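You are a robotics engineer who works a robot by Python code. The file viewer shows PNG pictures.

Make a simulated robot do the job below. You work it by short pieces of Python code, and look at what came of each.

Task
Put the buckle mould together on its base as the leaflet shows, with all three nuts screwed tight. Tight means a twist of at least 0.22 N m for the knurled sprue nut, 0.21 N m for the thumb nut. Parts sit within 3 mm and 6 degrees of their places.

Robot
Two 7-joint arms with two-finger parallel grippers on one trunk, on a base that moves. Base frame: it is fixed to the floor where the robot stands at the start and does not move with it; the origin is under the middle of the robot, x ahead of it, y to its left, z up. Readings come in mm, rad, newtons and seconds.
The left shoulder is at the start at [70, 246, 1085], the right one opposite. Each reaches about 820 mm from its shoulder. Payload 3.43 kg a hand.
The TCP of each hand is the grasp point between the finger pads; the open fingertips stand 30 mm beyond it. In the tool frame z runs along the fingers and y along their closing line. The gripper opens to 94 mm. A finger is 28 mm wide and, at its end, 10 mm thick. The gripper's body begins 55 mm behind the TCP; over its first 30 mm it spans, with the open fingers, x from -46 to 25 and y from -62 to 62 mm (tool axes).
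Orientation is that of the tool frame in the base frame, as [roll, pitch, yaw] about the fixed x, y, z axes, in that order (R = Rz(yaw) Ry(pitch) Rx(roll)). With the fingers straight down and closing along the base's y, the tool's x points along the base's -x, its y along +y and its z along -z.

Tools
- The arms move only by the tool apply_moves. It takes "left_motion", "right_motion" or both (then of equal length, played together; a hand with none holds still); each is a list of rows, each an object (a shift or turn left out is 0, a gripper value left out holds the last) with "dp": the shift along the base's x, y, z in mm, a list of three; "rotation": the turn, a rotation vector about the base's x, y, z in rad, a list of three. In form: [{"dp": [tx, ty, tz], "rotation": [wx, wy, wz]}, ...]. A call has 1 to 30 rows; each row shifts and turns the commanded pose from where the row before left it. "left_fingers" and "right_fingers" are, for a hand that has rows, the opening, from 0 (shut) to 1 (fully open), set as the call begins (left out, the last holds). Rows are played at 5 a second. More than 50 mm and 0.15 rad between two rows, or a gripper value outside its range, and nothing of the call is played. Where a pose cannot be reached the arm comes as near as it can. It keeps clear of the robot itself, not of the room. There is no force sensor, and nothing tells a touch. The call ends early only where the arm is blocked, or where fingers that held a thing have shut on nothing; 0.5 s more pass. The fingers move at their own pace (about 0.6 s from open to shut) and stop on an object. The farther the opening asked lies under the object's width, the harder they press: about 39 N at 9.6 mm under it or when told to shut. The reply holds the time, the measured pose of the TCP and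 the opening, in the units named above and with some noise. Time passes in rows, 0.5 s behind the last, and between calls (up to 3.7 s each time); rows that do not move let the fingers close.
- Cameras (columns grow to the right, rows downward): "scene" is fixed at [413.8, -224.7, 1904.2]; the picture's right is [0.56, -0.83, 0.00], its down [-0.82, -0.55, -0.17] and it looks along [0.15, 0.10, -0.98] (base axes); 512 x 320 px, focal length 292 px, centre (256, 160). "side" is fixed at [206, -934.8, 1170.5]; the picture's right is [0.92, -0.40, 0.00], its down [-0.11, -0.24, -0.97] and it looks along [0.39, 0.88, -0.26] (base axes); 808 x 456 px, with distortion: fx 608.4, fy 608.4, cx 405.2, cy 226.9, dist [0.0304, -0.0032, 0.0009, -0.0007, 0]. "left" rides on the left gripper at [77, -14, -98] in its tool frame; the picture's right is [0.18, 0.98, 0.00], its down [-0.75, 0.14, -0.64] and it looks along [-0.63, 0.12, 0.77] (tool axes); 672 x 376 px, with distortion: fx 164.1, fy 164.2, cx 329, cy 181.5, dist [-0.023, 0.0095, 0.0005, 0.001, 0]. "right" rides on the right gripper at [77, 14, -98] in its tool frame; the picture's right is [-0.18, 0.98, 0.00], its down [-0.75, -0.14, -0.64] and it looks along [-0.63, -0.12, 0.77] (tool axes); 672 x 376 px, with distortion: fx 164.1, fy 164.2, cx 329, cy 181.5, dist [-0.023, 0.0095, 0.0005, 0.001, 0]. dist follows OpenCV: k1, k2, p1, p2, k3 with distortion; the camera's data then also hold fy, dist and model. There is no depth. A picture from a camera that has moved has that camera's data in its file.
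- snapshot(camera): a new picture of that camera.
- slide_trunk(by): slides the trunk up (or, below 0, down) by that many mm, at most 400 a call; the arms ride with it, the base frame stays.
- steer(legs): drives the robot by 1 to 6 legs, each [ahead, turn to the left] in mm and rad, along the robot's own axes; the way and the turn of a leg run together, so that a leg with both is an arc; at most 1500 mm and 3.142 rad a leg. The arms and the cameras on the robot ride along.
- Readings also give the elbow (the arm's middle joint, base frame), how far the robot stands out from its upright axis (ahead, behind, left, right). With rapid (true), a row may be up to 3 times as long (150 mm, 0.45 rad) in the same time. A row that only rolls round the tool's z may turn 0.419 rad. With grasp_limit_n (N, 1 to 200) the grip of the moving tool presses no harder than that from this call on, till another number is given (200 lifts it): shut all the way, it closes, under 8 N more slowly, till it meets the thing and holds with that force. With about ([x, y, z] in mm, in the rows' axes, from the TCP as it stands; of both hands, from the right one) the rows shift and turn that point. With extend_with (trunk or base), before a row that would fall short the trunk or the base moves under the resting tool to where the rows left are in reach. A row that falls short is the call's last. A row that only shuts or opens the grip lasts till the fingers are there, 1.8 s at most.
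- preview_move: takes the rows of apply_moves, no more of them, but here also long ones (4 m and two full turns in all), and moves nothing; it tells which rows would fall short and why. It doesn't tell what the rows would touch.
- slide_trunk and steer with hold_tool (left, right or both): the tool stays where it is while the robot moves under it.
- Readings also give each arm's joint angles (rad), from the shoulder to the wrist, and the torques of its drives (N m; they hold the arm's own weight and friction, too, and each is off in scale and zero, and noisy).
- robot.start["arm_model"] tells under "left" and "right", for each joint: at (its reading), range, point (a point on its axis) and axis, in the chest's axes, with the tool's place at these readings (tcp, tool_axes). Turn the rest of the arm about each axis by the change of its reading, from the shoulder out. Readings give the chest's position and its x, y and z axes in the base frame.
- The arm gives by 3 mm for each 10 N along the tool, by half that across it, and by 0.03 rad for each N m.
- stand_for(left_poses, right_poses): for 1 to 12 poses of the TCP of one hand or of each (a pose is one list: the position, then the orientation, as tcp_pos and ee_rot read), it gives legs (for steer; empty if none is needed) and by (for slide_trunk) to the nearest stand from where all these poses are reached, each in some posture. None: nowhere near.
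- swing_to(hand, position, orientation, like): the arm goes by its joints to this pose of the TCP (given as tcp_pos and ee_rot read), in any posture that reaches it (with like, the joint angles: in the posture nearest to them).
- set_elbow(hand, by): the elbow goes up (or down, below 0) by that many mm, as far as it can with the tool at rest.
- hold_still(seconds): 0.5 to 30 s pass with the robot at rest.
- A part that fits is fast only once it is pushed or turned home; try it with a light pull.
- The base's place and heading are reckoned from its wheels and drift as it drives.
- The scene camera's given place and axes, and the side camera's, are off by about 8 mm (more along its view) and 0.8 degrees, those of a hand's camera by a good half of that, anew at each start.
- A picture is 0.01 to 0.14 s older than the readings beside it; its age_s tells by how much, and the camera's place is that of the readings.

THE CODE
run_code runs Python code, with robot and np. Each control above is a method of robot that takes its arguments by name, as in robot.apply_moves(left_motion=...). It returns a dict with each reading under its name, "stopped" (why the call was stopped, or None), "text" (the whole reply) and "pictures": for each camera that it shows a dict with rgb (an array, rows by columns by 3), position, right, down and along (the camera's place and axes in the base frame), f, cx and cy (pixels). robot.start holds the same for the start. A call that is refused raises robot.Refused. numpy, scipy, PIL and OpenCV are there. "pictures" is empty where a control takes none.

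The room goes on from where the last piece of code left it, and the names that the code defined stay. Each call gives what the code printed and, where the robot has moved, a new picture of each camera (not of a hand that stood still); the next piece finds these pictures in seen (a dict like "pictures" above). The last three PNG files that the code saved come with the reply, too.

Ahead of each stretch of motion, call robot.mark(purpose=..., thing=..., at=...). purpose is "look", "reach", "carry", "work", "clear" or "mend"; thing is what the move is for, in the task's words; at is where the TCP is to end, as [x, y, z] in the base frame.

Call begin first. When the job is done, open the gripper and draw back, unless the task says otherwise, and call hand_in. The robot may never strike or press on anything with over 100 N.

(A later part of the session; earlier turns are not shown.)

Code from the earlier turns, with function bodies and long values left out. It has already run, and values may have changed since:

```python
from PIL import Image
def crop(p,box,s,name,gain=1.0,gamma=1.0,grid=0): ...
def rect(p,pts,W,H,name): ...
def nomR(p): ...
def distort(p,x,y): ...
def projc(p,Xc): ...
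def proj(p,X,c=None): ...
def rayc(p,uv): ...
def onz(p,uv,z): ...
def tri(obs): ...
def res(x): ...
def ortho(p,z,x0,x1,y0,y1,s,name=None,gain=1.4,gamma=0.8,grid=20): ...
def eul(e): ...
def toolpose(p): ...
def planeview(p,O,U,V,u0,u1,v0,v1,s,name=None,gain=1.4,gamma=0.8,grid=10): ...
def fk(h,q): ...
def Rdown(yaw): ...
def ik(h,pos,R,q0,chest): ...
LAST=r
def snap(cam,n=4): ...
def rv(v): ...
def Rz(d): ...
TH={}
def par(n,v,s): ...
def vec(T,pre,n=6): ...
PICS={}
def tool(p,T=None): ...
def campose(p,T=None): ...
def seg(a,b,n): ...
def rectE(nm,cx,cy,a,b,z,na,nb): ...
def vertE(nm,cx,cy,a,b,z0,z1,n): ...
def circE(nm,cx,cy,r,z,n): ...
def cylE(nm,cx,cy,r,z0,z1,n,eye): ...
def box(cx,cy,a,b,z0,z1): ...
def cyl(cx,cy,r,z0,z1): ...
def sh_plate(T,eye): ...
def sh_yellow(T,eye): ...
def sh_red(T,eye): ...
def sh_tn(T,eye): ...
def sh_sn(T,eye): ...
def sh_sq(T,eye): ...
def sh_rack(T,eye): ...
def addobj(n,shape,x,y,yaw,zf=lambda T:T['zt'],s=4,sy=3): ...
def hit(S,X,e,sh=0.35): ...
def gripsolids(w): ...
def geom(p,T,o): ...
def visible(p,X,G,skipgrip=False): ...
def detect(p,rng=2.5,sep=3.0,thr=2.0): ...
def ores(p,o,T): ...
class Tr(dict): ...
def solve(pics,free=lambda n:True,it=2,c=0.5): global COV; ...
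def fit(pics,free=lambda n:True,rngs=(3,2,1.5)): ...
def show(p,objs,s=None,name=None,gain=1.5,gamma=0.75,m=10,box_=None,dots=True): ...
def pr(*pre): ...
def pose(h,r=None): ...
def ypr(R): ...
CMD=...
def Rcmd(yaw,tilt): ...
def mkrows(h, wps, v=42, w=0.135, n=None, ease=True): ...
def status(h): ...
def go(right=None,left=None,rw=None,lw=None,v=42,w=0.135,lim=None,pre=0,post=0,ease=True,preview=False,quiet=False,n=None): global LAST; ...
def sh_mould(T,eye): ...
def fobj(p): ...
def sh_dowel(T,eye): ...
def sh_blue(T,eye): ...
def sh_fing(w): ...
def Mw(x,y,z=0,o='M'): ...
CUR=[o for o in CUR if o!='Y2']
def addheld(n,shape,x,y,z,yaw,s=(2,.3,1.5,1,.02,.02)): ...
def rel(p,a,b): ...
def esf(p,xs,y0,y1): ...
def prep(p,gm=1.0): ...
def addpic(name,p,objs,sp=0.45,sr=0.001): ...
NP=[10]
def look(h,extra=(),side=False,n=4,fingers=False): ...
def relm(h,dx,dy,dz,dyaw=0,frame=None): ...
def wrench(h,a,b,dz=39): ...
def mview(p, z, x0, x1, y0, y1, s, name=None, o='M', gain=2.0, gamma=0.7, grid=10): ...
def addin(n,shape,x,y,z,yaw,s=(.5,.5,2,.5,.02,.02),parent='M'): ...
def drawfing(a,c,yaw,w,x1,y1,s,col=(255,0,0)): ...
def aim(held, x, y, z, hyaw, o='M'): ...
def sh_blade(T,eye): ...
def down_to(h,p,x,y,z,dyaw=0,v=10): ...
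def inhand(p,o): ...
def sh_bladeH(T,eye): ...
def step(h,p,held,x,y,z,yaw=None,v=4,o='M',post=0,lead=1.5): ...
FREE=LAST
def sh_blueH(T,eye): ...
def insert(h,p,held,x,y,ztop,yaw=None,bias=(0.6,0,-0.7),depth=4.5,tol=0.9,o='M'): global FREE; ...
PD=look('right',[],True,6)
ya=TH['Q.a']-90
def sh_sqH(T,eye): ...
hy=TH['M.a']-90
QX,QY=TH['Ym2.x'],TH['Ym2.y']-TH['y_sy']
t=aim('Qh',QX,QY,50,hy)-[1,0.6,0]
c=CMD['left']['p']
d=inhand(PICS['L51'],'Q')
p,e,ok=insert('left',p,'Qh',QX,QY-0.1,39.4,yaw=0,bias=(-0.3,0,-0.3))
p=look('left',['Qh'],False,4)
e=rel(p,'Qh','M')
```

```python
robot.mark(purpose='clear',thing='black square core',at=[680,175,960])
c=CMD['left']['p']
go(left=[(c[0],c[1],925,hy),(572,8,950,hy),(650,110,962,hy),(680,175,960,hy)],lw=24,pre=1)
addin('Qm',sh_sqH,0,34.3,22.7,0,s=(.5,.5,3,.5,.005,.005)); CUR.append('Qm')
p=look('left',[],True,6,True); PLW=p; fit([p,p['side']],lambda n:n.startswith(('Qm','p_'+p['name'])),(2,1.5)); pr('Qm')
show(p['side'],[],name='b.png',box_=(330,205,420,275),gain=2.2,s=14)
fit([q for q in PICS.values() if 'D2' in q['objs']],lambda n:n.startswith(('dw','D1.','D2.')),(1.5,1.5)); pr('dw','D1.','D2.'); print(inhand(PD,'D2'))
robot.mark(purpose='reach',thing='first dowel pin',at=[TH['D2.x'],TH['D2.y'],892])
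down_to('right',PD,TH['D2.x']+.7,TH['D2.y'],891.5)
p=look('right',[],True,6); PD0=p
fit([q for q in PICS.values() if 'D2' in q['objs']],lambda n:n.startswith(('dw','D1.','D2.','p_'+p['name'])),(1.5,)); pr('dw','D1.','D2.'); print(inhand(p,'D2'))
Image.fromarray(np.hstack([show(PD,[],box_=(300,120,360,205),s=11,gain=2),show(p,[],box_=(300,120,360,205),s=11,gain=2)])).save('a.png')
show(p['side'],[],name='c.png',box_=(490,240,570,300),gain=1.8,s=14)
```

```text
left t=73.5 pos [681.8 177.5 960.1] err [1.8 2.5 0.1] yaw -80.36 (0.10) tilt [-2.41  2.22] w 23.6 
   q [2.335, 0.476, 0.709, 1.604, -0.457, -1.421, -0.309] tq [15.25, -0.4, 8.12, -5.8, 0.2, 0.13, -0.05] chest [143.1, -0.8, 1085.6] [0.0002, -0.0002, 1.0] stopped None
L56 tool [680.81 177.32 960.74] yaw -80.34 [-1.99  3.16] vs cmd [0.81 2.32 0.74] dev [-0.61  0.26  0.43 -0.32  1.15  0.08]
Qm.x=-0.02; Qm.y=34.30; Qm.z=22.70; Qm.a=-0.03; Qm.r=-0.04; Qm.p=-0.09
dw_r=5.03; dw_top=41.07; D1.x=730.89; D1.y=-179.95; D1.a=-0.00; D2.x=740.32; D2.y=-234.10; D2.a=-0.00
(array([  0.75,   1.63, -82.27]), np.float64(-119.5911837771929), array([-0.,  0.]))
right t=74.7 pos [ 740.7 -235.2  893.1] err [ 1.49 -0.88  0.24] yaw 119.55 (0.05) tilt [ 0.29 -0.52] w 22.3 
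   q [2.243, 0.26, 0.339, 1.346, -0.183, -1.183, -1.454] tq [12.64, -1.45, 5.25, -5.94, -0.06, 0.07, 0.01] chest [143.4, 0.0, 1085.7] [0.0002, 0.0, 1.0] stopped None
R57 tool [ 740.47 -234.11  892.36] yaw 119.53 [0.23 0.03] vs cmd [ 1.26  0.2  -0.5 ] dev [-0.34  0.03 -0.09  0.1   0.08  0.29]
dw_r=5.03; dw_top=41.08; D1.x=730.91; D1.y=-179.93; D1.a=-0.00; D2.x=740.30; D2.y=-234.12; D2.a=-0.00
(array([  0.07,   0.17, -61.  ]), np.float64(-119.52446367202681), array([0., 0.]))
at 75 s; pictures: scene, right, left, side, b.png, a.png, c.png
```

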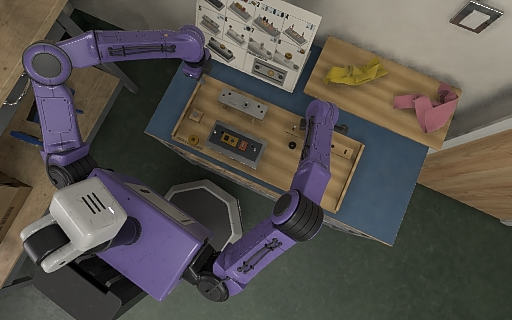

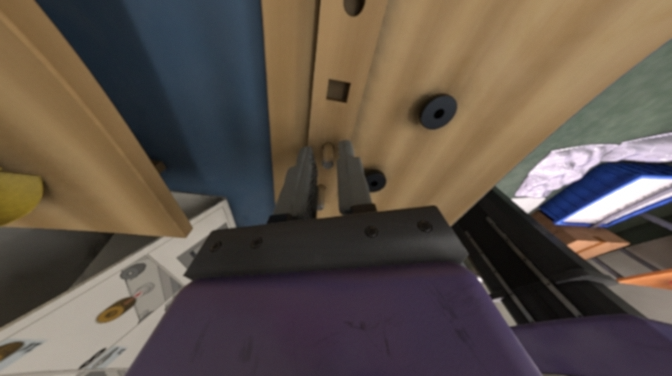

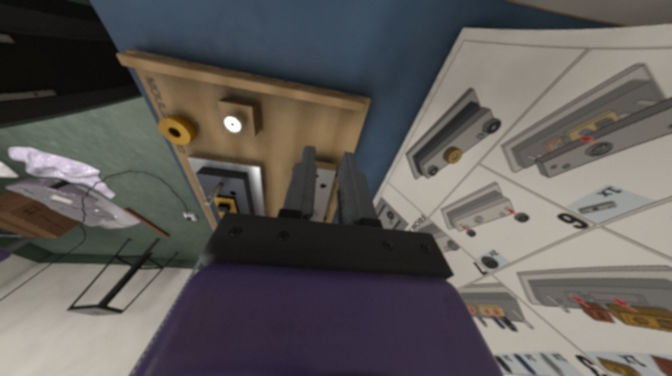

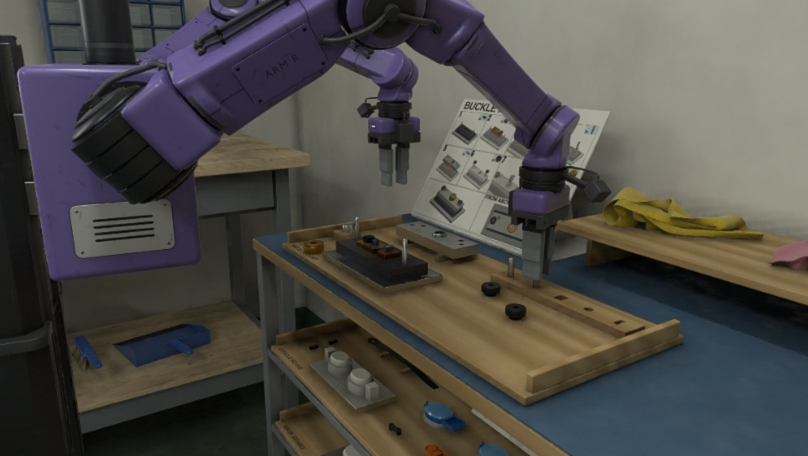

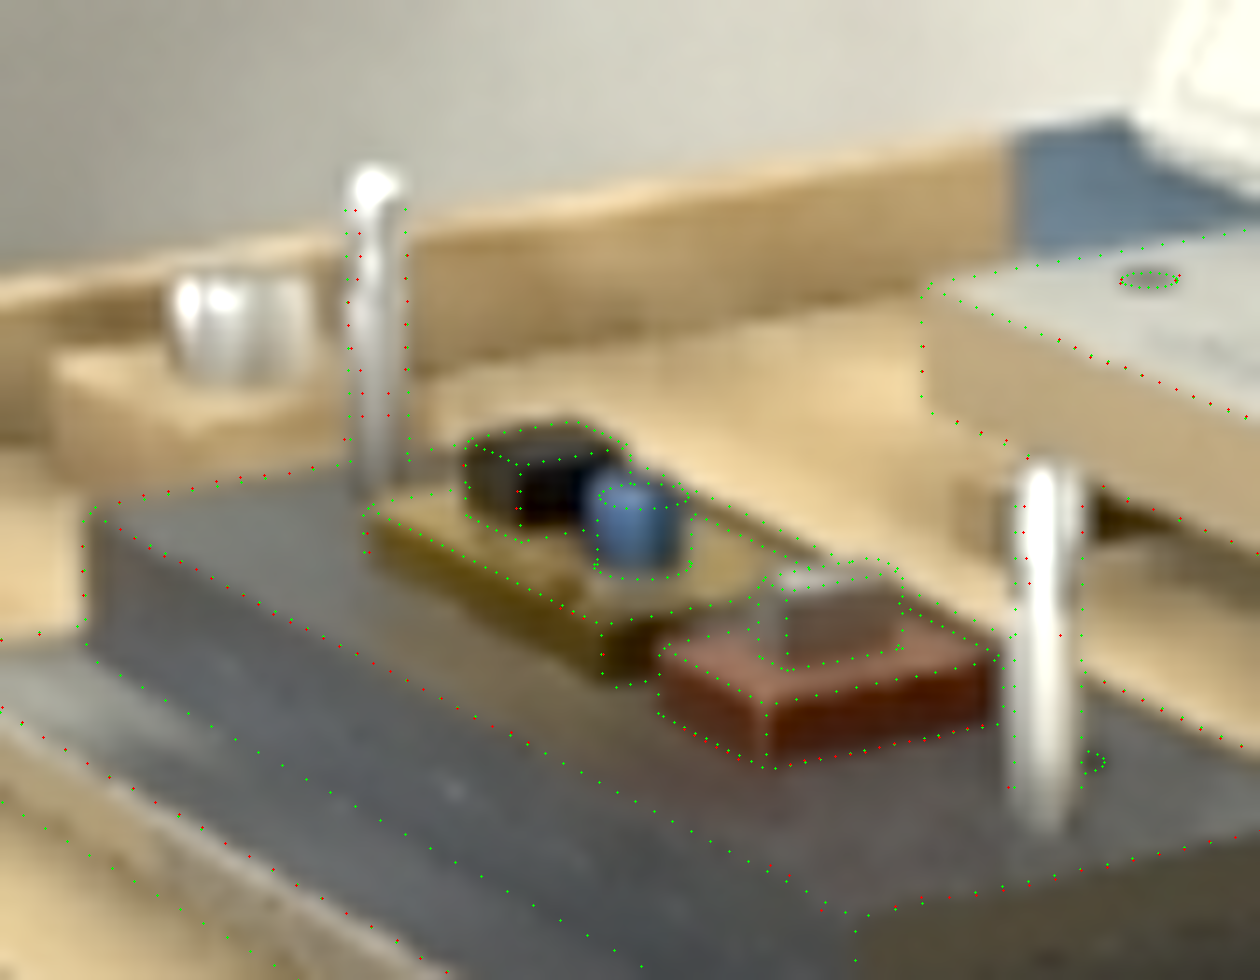

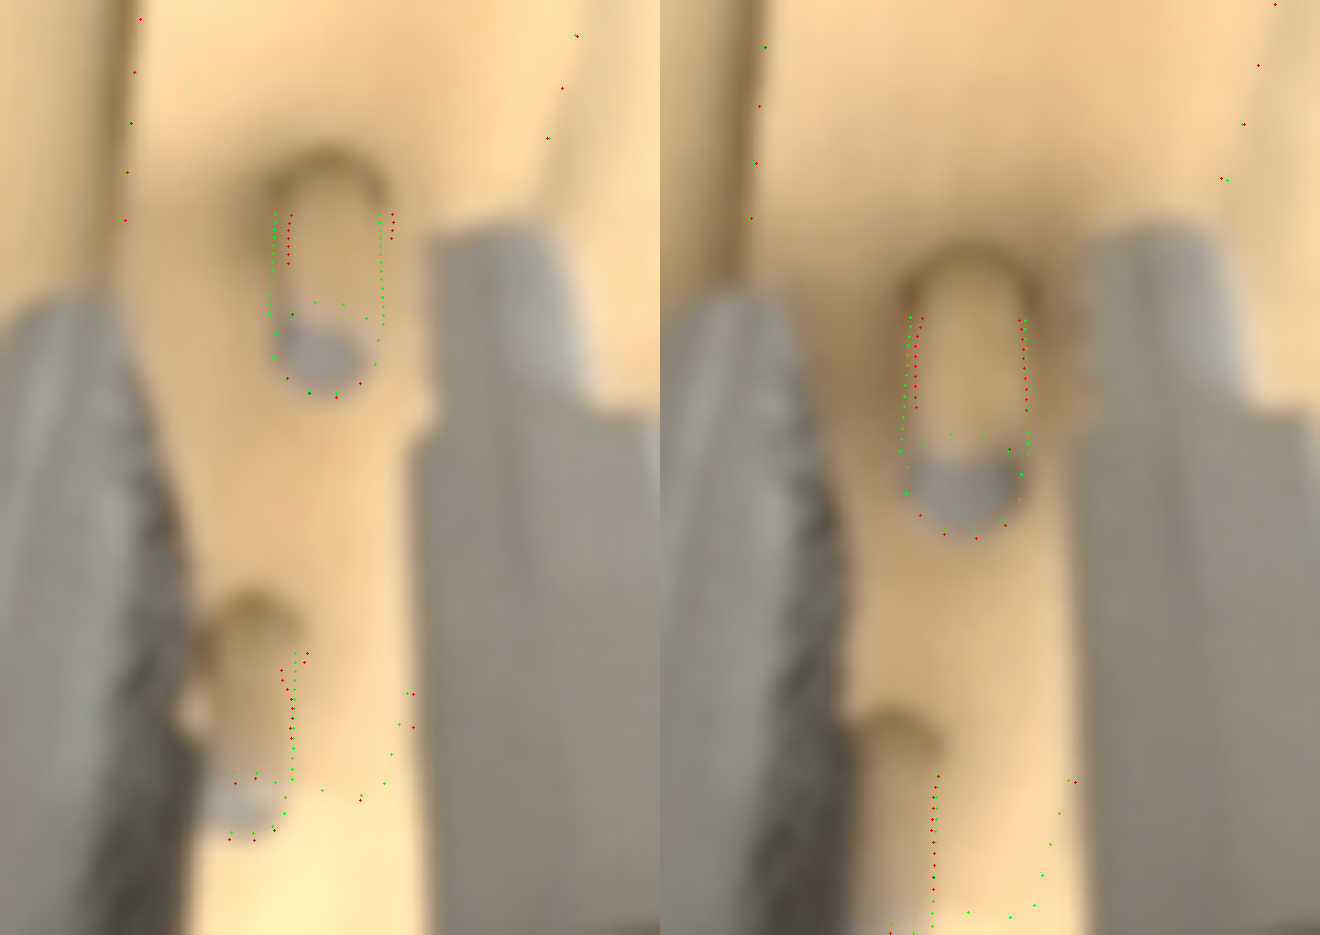

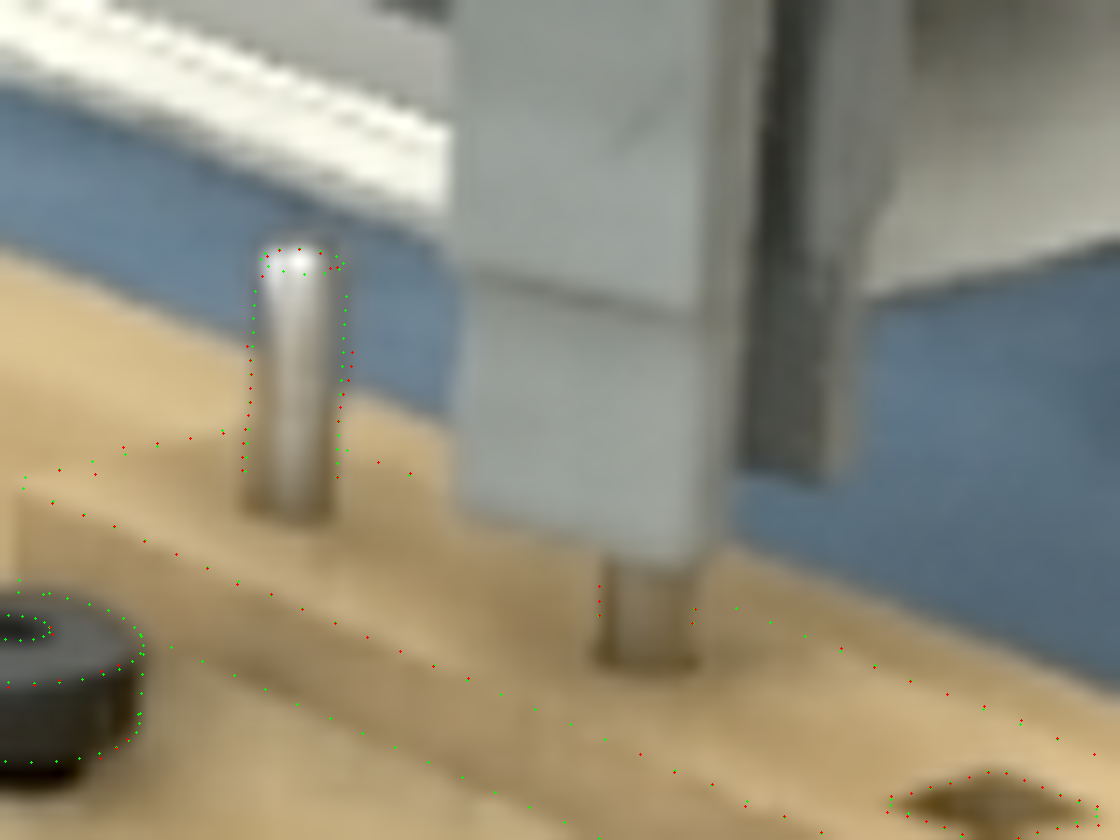

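```python
go(right=[],rw=0,n=2)
CUR.remove('D2')
p=look('right',[],False,4); d=inhand(p,'D2'); print(d)
def sh_dowelH(T,eye): return circE('o_t',0,0,T['dw_r']-.5,T['dw_top'],16)+circE('o_b',0,0,T['dw_r']-.3,1.5,20)+cylE('o_s',0,0,T['dw_r']-.2,3,T['dw_top']-3,18,eye),[cyl(0,0,T['dw_r']-.2,1.7,T['dw_top']-.3)]
addheld('D2h',sh_dowelH,(d[0][0]+0.07)/2,0,d[0][2],0,s=(.4,.2,.4,.01,.002,.01))
hy=119.5; t=aim('D2h',13.95,59,42,hy)-[0.8,0.8,0]; c=CMD['right']['p']; print(t)
if LAST['right_width']>6:
    robot.mark(purpose='carry',thing='first dowel pin',at=[t[0],t[1],912])
    go(right=[(c[0],c[1],910,hy),(722,-205,955,hy),(610,-15,975,hy),(t[0]+2,t[1]-1,965,hy),(t[0],t[1],952,hy),(*t,hy)],post=1)
    p=look('right',['D2h'],True,6); print(rel(p,'D2h','M'))
    q=addpic('L'+str(NP[0]),snap('left',6),CUR+['D2h']); q['hand']=p; fit([q],lambda k:k.startswith('p_'+q['name']+'_'))
    show(p,[],name='a.png',box_=(290,100,370,190),gain=2); show(p['side'],[],name='b.png',box_=(330,195,400,260),gain=2.2,s=15); show(q,[],name='c.png',box_=(190,155,290,225),gain=2.2)
```

```text
right t=75.4 pos [ 739.8 -233.4  892.4] err [ 0.59  0.92 -0.46] yaw 119.55 (0.05) tilt [ 0.29 -0.52] w 8.6 
   q [2.243, 0.258, 0.339, 1.347, -0.183, -1.182, -1.452] tq [13.11, -1.13, 5.49, -5.94, 0.06, 0.05, -0.02] chest [143.4, 0.0, 1085.7] [0.0002, 0.0, 1.0] stopped None
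R58 tool [ 740.13 -233.29  892.32] yaw 119.57 [ 0.74 -1.11] vs cmd [ 0.92  1.03 -0.54] dev [-0.13  0.4  -0.28  0.29 -0.1  -0.18]
(array([ -0.81,   0.35, -60.96]), np.float64(-119.57062252775071), array([0., 0.]))
[567.91  24.43 934.32]
right t=78.1 pos [568.5  25.2 935.4] err [0.59 0.77 1.08] yaw 119.55 (0.05) tilt [-0.79  1.39] w 8.6 
   q [2.601, -0.175, 0.681, 1.744, 0.007, -1.037, -0.96] tq [8.81, 6.45, 3.13, -5.61, -0.09, 0.06, -0.07] chest [143.9, 0.0, 1085.7] [0.0007, -0.0001, 1.0] stopped None
R59 tool [568.88  25.24 935.38] yaw 119.56 [-0.35  1.02] vs cmd [0.97 0.81 1.06] dev [-0.33 -0.29  0.21  0.65 -0.26 -0.05]
(array([14.05, 58.97, 43.06]), np.float64(110.01430841671313), array([-0.17,  1.07]))
at 78 s; pictures: scene, right, side, a.png, b.png, c.png
```

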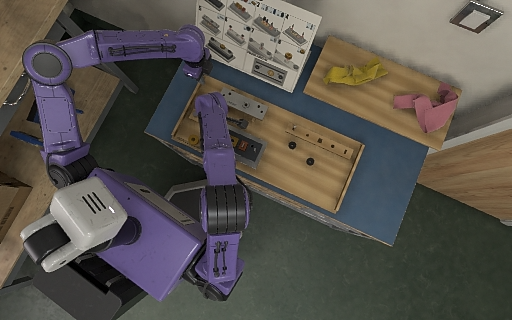

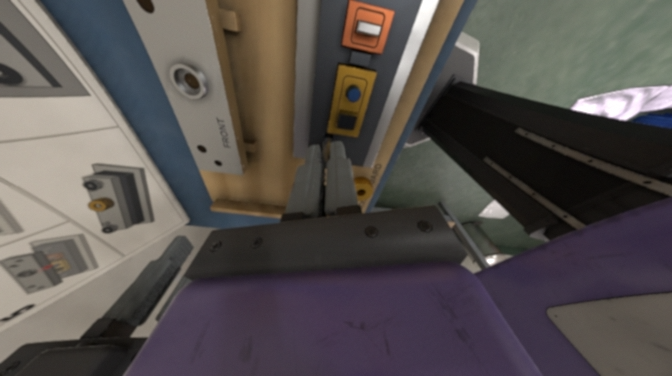

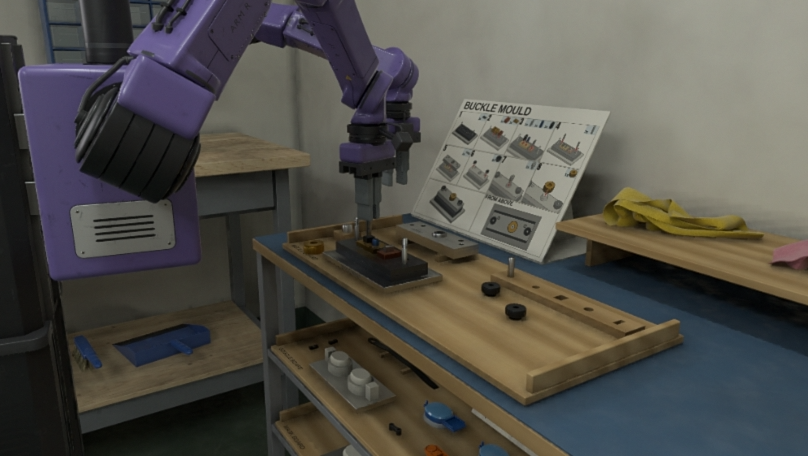

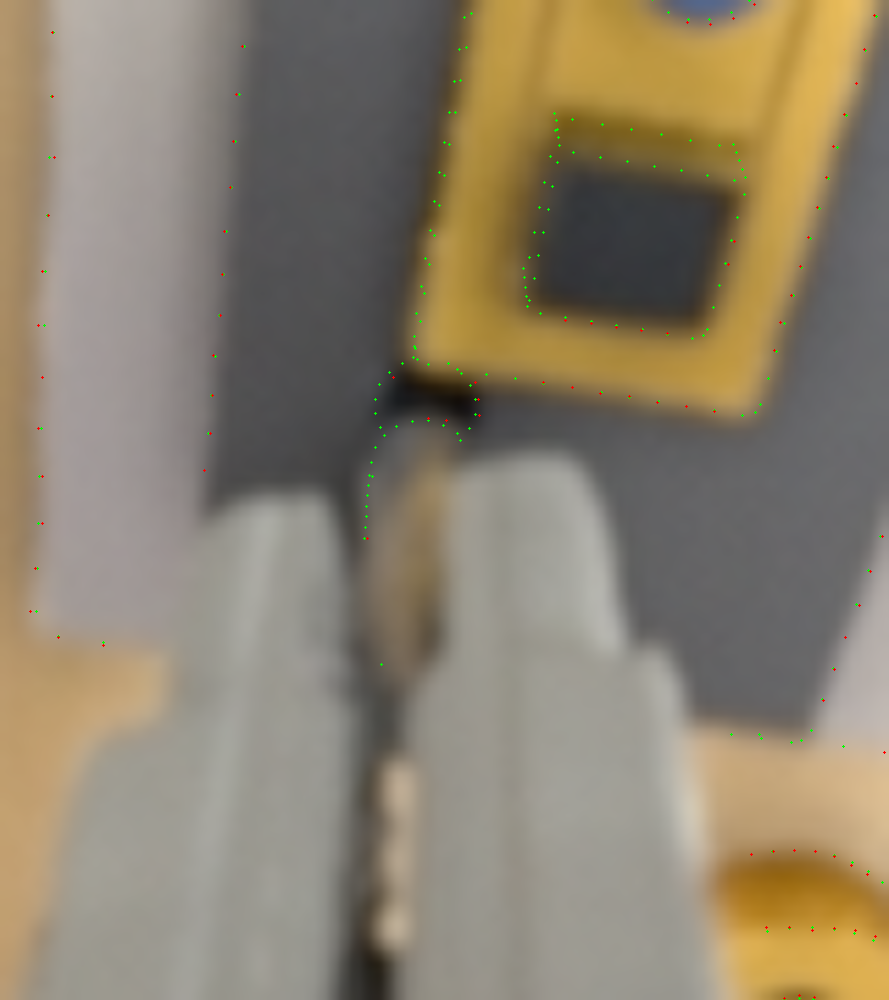

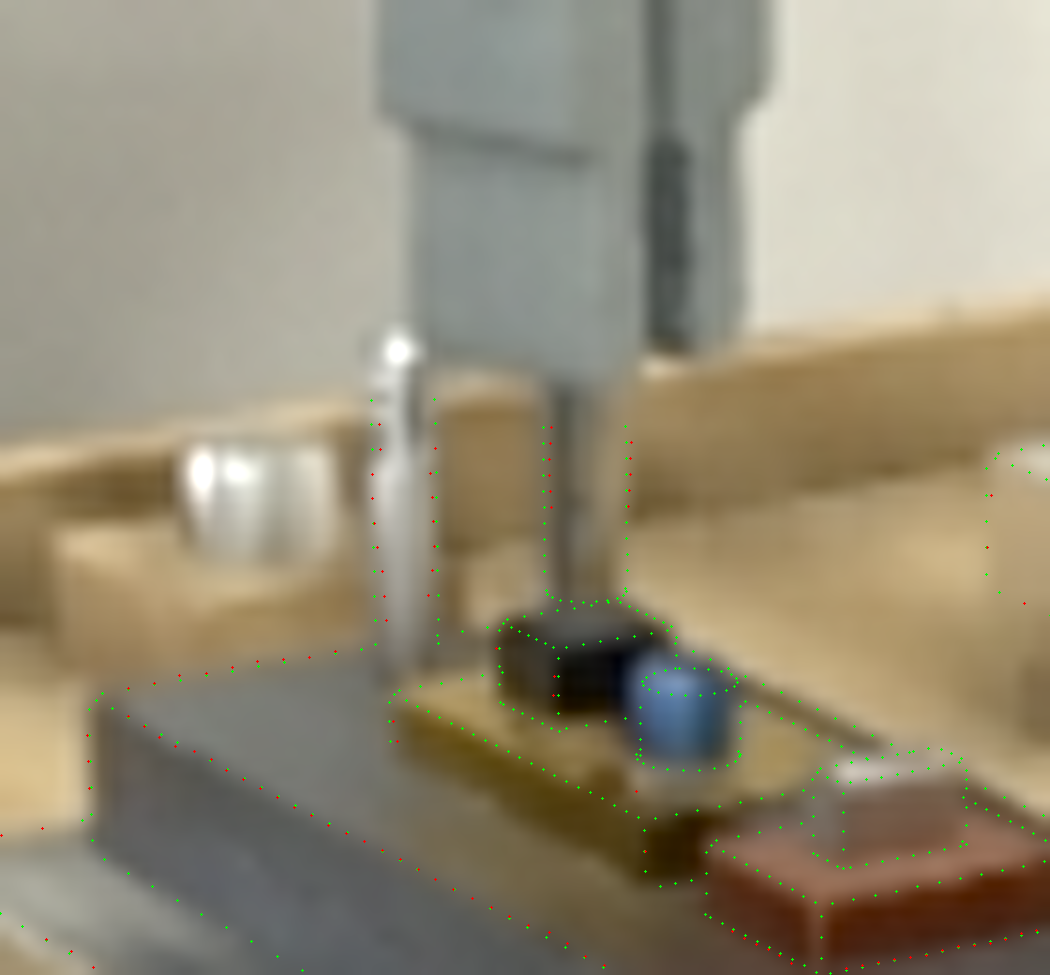

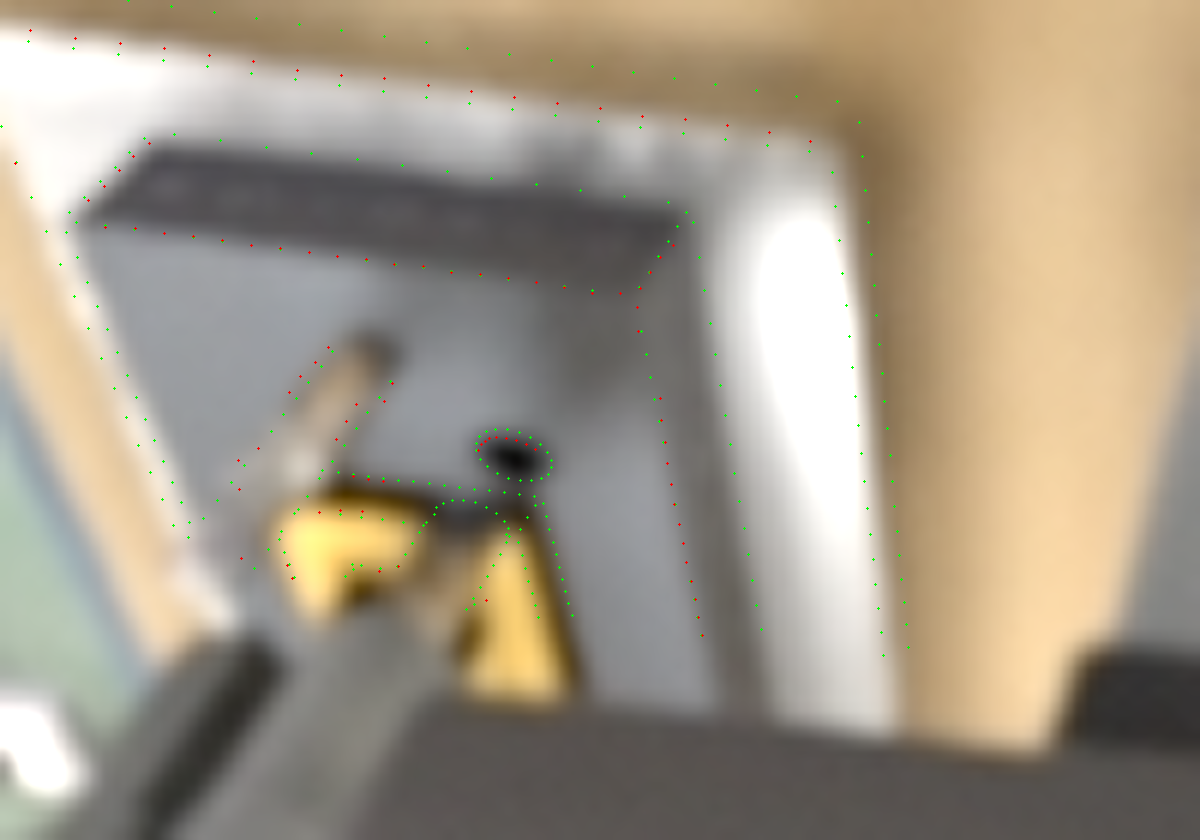

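```python
par('D2h.x',-0.75,.3)
p,e,ok=insert('right',p,'D2h',13.95,59,31.4,bias=(0.3,0,-1.0),depth=5.5); print(ok)
show(p,[],name='a.png',box_=(290,100,370,190),gain=2)
```

```text
right t=79.0 pos [567.3  25.5 925.1] err [-0.02  0.78 -0.16] yaw 119.55 (0.05) tilt [ 0.29 -0.52] w 8.6 
   q [2.587, -0.185, 0.672, 1.752, -0.007, -1.005, -0.967] tq [8.33, 6.37, 2.64, -5.6, 0.02, 0.1, 0.01] chest [143.4, 0.2, 1085.7] [0.0002, 0.0001, 1.0] stopped None
R60 tool [567.83  24.76 925.6 ] yaw 119.54 [ 0.38 -1.17] vs cmd [0.5  0.04 0.34] dev [-0.26 -0.34  0.36  0.25 -0.54  0.13]
(array([13.2 , 58.34, 33.28]), np.float64(109.99974241026119), array([ 0.18, -1.22]))
right t=80.4 pos [568.8  24.9 916.8] err [ 0.85 -0.6  -1.08] yaw 119.44 (-0.06) tilt [ 2.26 -4.  ] w 8.6 
   q [2.574, -0.194, 0.667, 1.756, -0.019, -0.981, -0.972] tq [8.11, 6.0, 2.81, -4.51, 0.15, -0.22, -0.07] chest [143.6, 0.2, 1085.7] [0.0004, 0.0002, 1.0] stopped None
wrench [ 2.1   1.05  0.19 -0.1   0.08 -0.07]
R61 tool [568.25  24.46 918.1 ] yaw 119.53 [ 1.94 -4.23] vs cmd [ 0.29 -1.03  0.22] dev [-0.57 -0.71  0.21 -0.38 -0.19  1.11]
(array([13.77, 58.04, 25.78]), np.float64(109.98718359482734), array([ 1.21, -4.49]))
True
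at 80 s; pictures: scene, right, side, a.png
```

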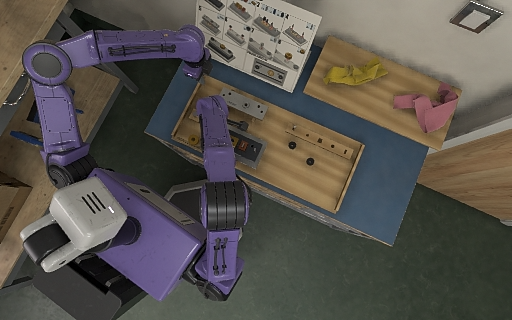

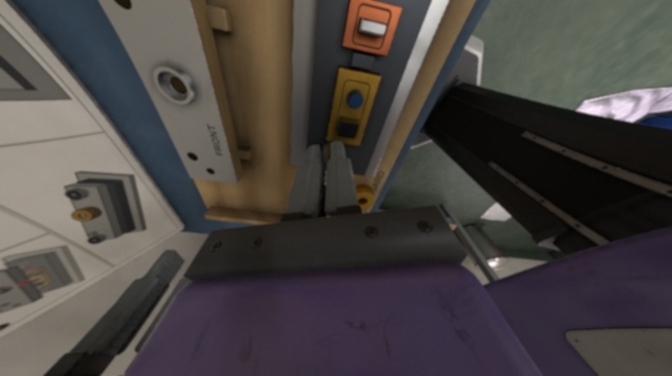

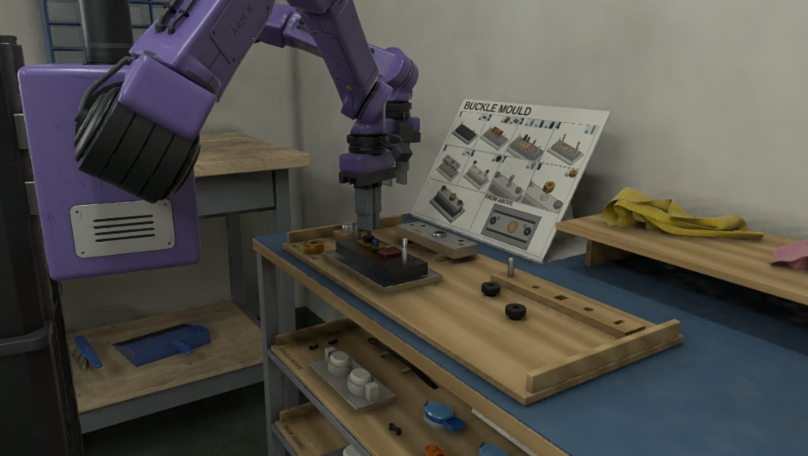

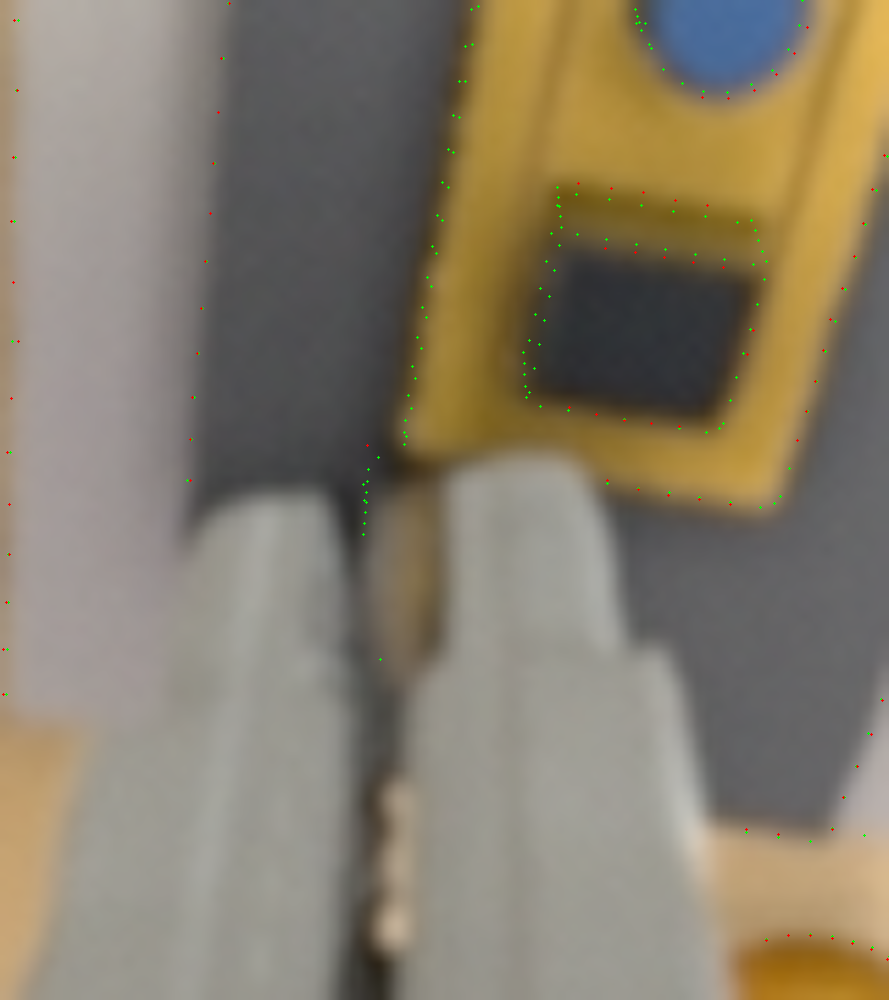

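```python
robot.mark(purpose='work',thing='first dowel pin',at=[568.5,25,912])
go(right=[relm('right',0.2,0.3,-1.5),relm('right',0.2,0.3,-7.2)],v=4); print(wrench('right',FREE,LAST,61))
p=look('right',['D2h'],False,4); e=rel(p,'D2h','M'); print(e)
```

```text
right t=81.2 pos [567.8  25.6 914.6] err [-0.3  -0.23  3.92] yaw 119.55 (0.05) tilt [-1.33 -3.74] w 8.6 
   q [2.566, -0.202, 0.663, 1.751, -0.024, -0.972, -0.97] tq [6.45, 5.07, 2.73, -3.99, 0.19, 0.11, -0.04] chest [144.6, -0.2, 1085.5] [-0.0005, -0.0002, 1.0] stopped None
[ 1.02 -0.35  5.04 -0.06  0.04 -0.05]
R62 tool [568.12  25.21 914.32] yaw 119.54 [-1.46 -5.12] vs cmd [ 0.02 -0.61  3.65] dev [-0.46 -0.51  0.49  0.47 -0.29  0.14]
(array([13.79, 58.59, 22.  ]), np.float64(110.0019082469909), array([-2.29, -4.81]))
at 81 s; pictures: scene, right, side
```

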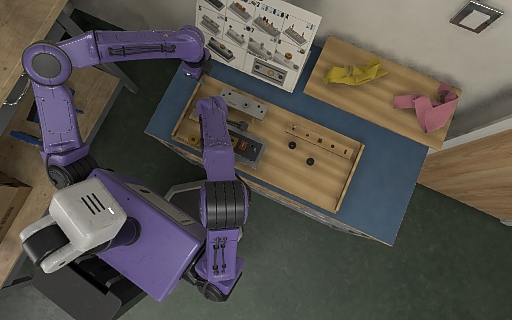

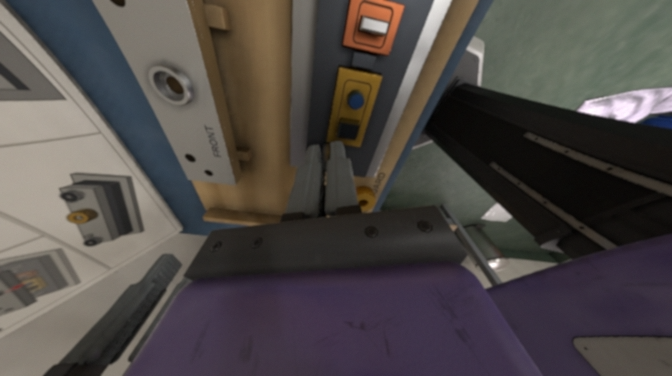

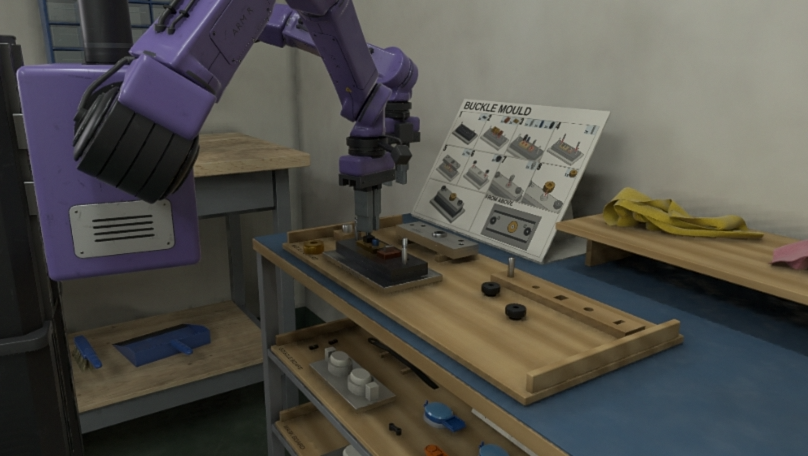

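```python
robot.mark(purpose='clear',thing='first dowel pin',at=[575,18,950])
c=CMD['right']['p']
go(right=[(c[0],c[1],c[2]+3.3,119.5)],n=1,rw=22,quiet=True)
go(right=[(c[0],c[1],932,119.5),(575,18,950,117)])
addin('D2m',sh_dowelH,13.95,59,22.3,0,s=(.4,.4,2,.01,.02,.02)); CUR.append('D2m')
p=look('right',[],True,4); fit([p,p['side']],lambda n:n.startswith(('D2m','p_'+p['name'])),(2,1.5)); pr('D2m')
show(p['side'],[],name='b.png',box_=(330,195,420,275),gain=2.2,s=12)
robot.mark(purpose='reach',thing='second dowel pin',at=[TH['D1.x'],TH['D1.y'],892])
go(right=[(640,-60,965,102),(720,-168,945,82),(TH['D1.x']-1,TH['D1.y'],925,79.5),(TH['D1.x']-1,TH['D1.y'],912,79.5)])
p=look('right',[],False,4); print(inhand(p,'D1'))
down_to('right',p,TH['D1.x']+.3,TH['D1.y'],890.5)
p=look('right',[],True,6)
fit([q for q in PICS.values() if 'D1' in q['objs']],lambda n:n.startswith(('D1.','p_'+p['name'])),(1.5,)); pr('D1.'); d0=inhand(p,'D1'); print(d0)
show(p,[],box_=(300,120,360,205),s=11,gain=2,name='a.png')
crop(PLW,(400,40,672,376),4.2,'c.png',1.4)
```

```text
right t=83.0 pos [574.3  18.3 950.3] err [-0.7  0.3  0.3] yaw 117.32 (0.32) tilt [-3.28 -2.36] w 22.4 
   q [2.623, -0.148, 0.67, 1.74, 0.024, -1.077, -0.935] tq [8.41, 6.15, 3.04, -6.17, 0.11, -0.13, 0.04] chest [144.1, -0.2, 1085.5] [0.0006, 0.0005, 1.0] stopped None
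R63 tool [574.6   17.23 949.98] yaw 117.33 [-2.99 -1.76] vs cmd [-0.4  -0.77 -0.02] dev [ 0.18 -1.28  0.07 -0.3  -0.16  0.24]
D2m.x=13.85; D2m.y=59.05; D2m.z=23.41; D2m.a=-0.00; D2m.r=-8.65; D2m.p=-4.01
right t=85.2 pos [ 729.  -178.4  913.1] err [-0.91  1.53  1.1 ] yaw 79.62 (0.12) tilt [-2.88  0.94] w 22.4 
   q [2.332, 0.03, 0.223, 1.377, 0.093, -1.15, -0.815] tq [12.44, 1.06, 2.91, -6.29, 0.07, 0.06, -0.02] chest [143.3, -0.5, 1085.5] [-0.0003, 0.0002, 1.0] stopped None
R64 tool [ 729.76 -177.87  911.83] yaw 79.65 [-2.93 -0.06] vs cmd [-0.14  2.06 -0.17] dev [ 0.33  0.51 -0.68  0.44 -0.56  0.88]
(array([ -1.59,  -1.44, -80.47]), np.float64(-79.65250190797032), array([ 0., -0.]))
right t=86.4 pos [ 730.6 -181.4  889.6] err [-0.75  0.58 -1.07] yaw 79.62 (0.12) tilt [-2.66  2.11] w 22.4 
   q [2.286, 0.03, 0.216, 1.37, 0.075, -1.108, -0.833] tq [13.45, 1.52, 2.4, -5.85, -0.03, 0.07, -0.05] chest [143.8, -0.8, 1085.4] [0.0002, 0.0, 1.0] stopped None
R65 tool [ 731.58 -180.83  889.98] yaw 79.68 [-1.47  3.14] vs cmd [ 0.23  1.15 -0.7 ] dev [ 0.01  0.06 -0.39  0.87  0.13  1.67]
D1.x=730.92; D1.y=-179.87; D1.a=-0.00
(array([  0.95,   0.65, -58.62]), np.float64(-79.68103905414772), array([-0., -0.]))
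at 86 s; pictures: scene, right, side, b.png, a.png, c.png
```

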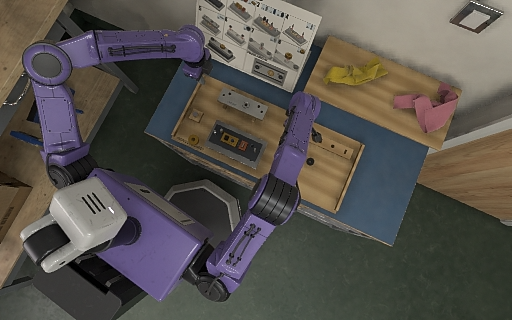

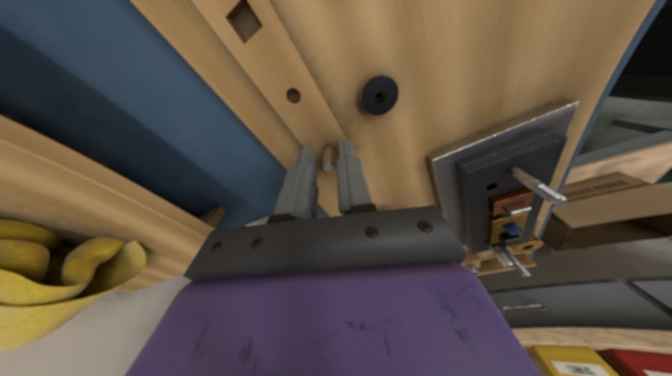

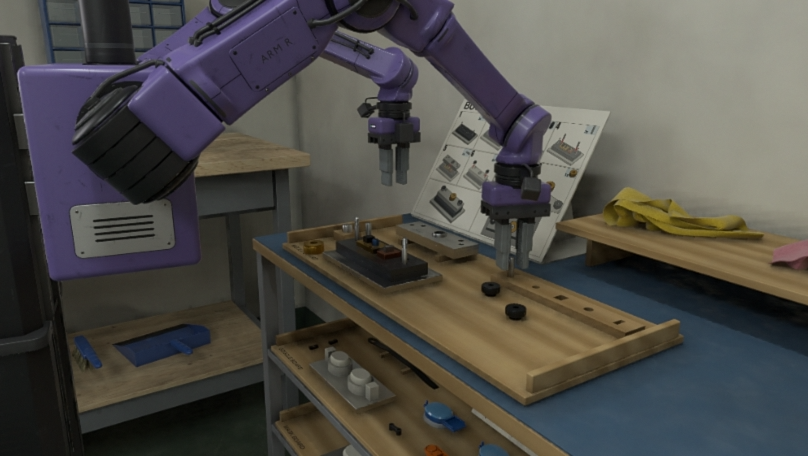

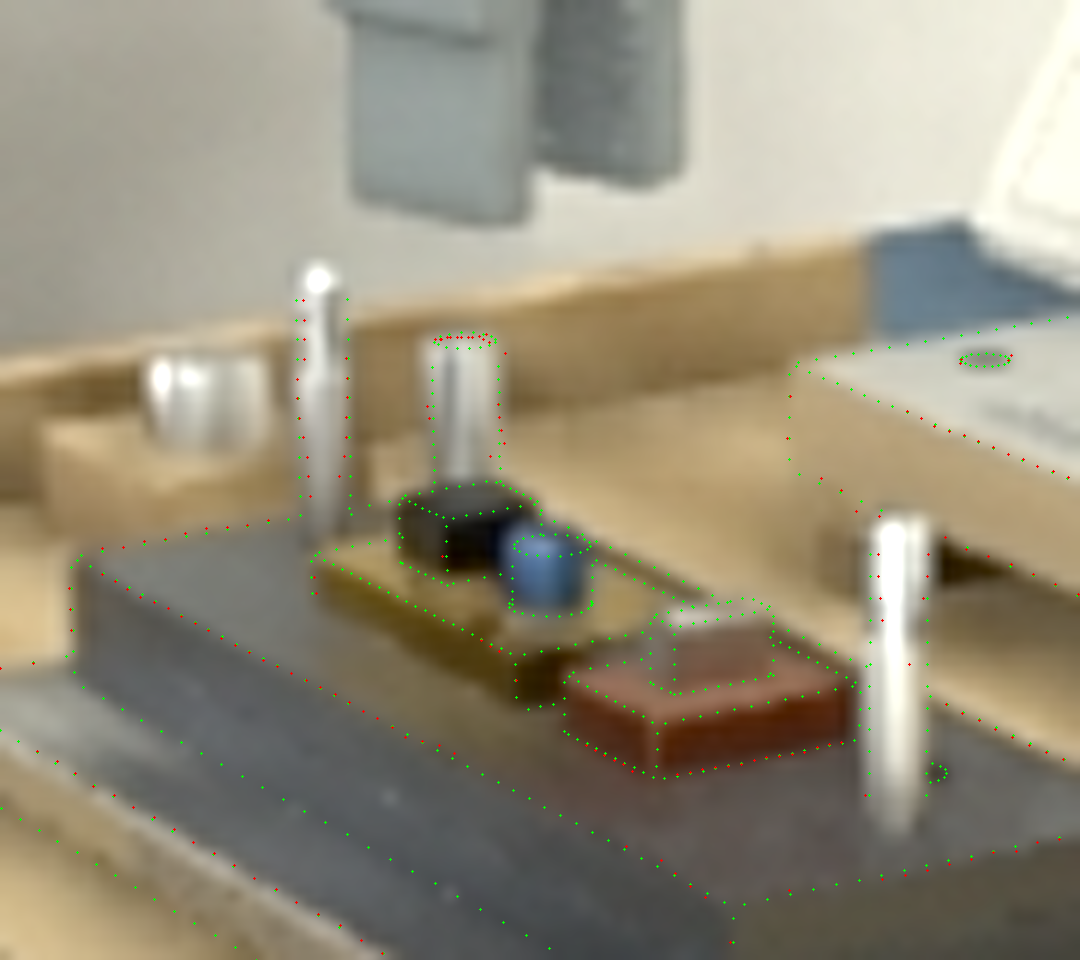

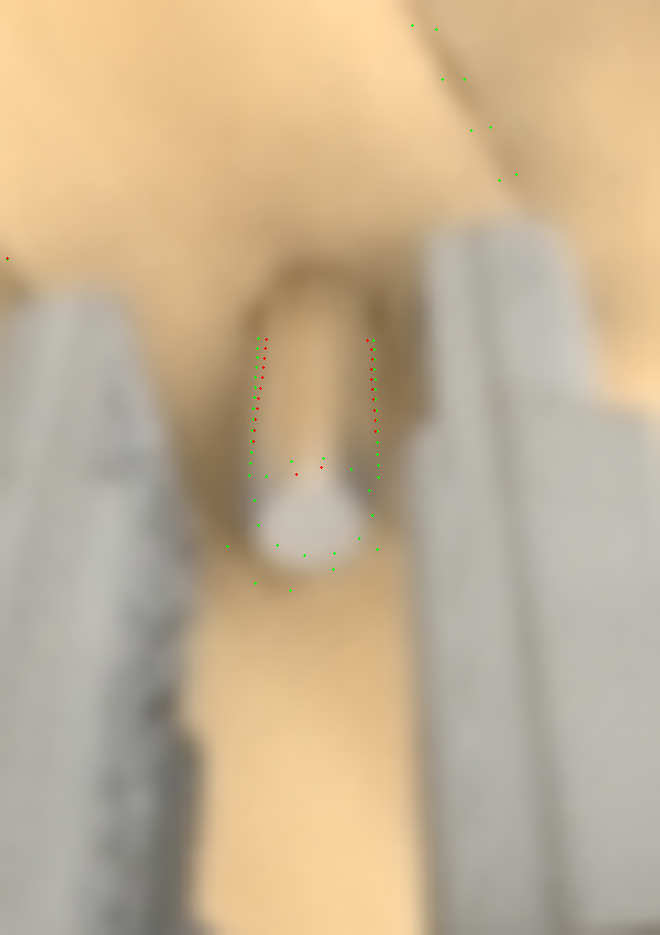

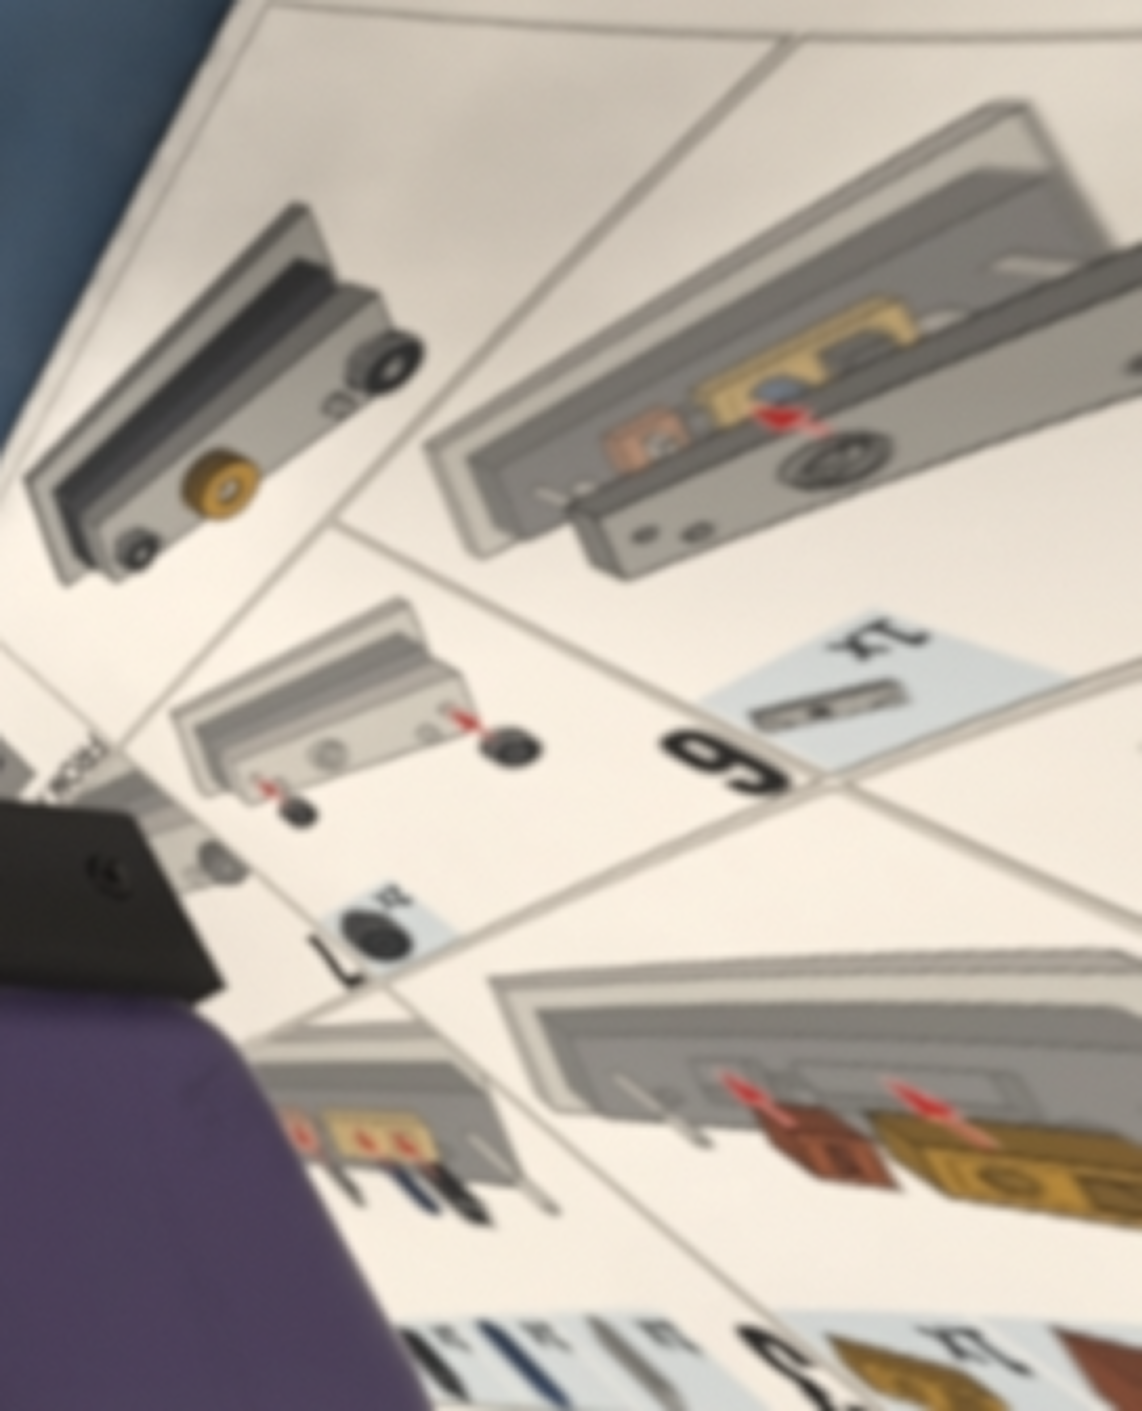

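```python
go(right=[relm('right',0.9,0.5,0,frame=79.5)],rw=0,n=1,post=1)
CUR.remove('D1')
p=look('right',[],False,4); d=inhand(p,'D1'); print(d)
addheld('D1h',sh_dowelH,d[0][0],0,d[0][2],0,s=(.6,.2,.4,.01,.002,.015))
hy=79.5; t=aim('D1h',13.95,-59,42,hy)-[0.6,0.8,0]; c=CMD['right']['p']; print(t)
if LAST['right_width']>6:
    robot.mark(purpose='carry',thing='second dowel pin',at=[t[0],t[1],912])
    go(right=[(c[0],c[1],908,hy),(712,-168,952,hy),(620,-108,970,hy),(t[0]+2,t[1],962,hy),(t[0],t[1],950,hy),(*t,hy)],post=1)
    p=look('right',['D1h'],True,6); print(rel(p,'D1h','M'))
    show(p,[],name='a.png',box_=(290,100,370,190),gain=2); show(p['side'],[],name='b.png',box_=(370,210,440,275),gain=2.2,s=15)
```

```text
right t=87.2 pos [ 730.1 -180.9  889.6] err [-0.92  0.11 -1.07] yaw 79.62 (0.12) tilt [-2.66  2.11] w 8.4 
   q [2.288, 0.028, 0.216, 1.372, 0.075, -1.107, -0.831] tq [13.17, 0.35, 2.67, -6.3, 0.07, -0.04, 0.0] chest [143.7, -0.7, 1085.4] [0.0002, 0.0, 1.0] stopped None
R66 tool [ 731.04 -180.15  889.9 ] yaw 79.69 [-1.73  2.95] vs cmd [ 0.02  0.85 -0.77] dev [ 0.32  0.65  0.17  0.48 -0.05  1.04]
(array([  0.39,   0.01, -58.54]), np.float64(-79.68924894830862), array([-0., -0.]))
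[587.78 -92.64 931.9 ]
right t=89.1 pos [588.8 -93.5 930. ] err [ 1.02 -0.86 -1.9 ] yaw 79.50 (0.00) tilt [-1.49  2.91] w 8.3 
   q [2.709, -0.08, 0.396, 1.929, 0.112, -0.923, -0.656] tq [8.57, 3.82, 1.8, -5.38, -0.05, 0.04, -0.03] chest [144.6, -1.0, 1085.1] [0.0009, -0.0002, 1.0] stopped None
R67 tool [589.28 -93.38 929.05] yaw 79.59 [-1.65  2.28] vs cmd [ 1.5  -0.74 -2.85] dev [ 0.51 -0.01  0.03  0.38 -0.56  0.95]
(array([ 14.43, -60.74,  39.15]), np.float64(70.04829563703252), array([-1.25,  2.52]))
at 89 s; pictures: scene, right, side, a.png, b.png
```

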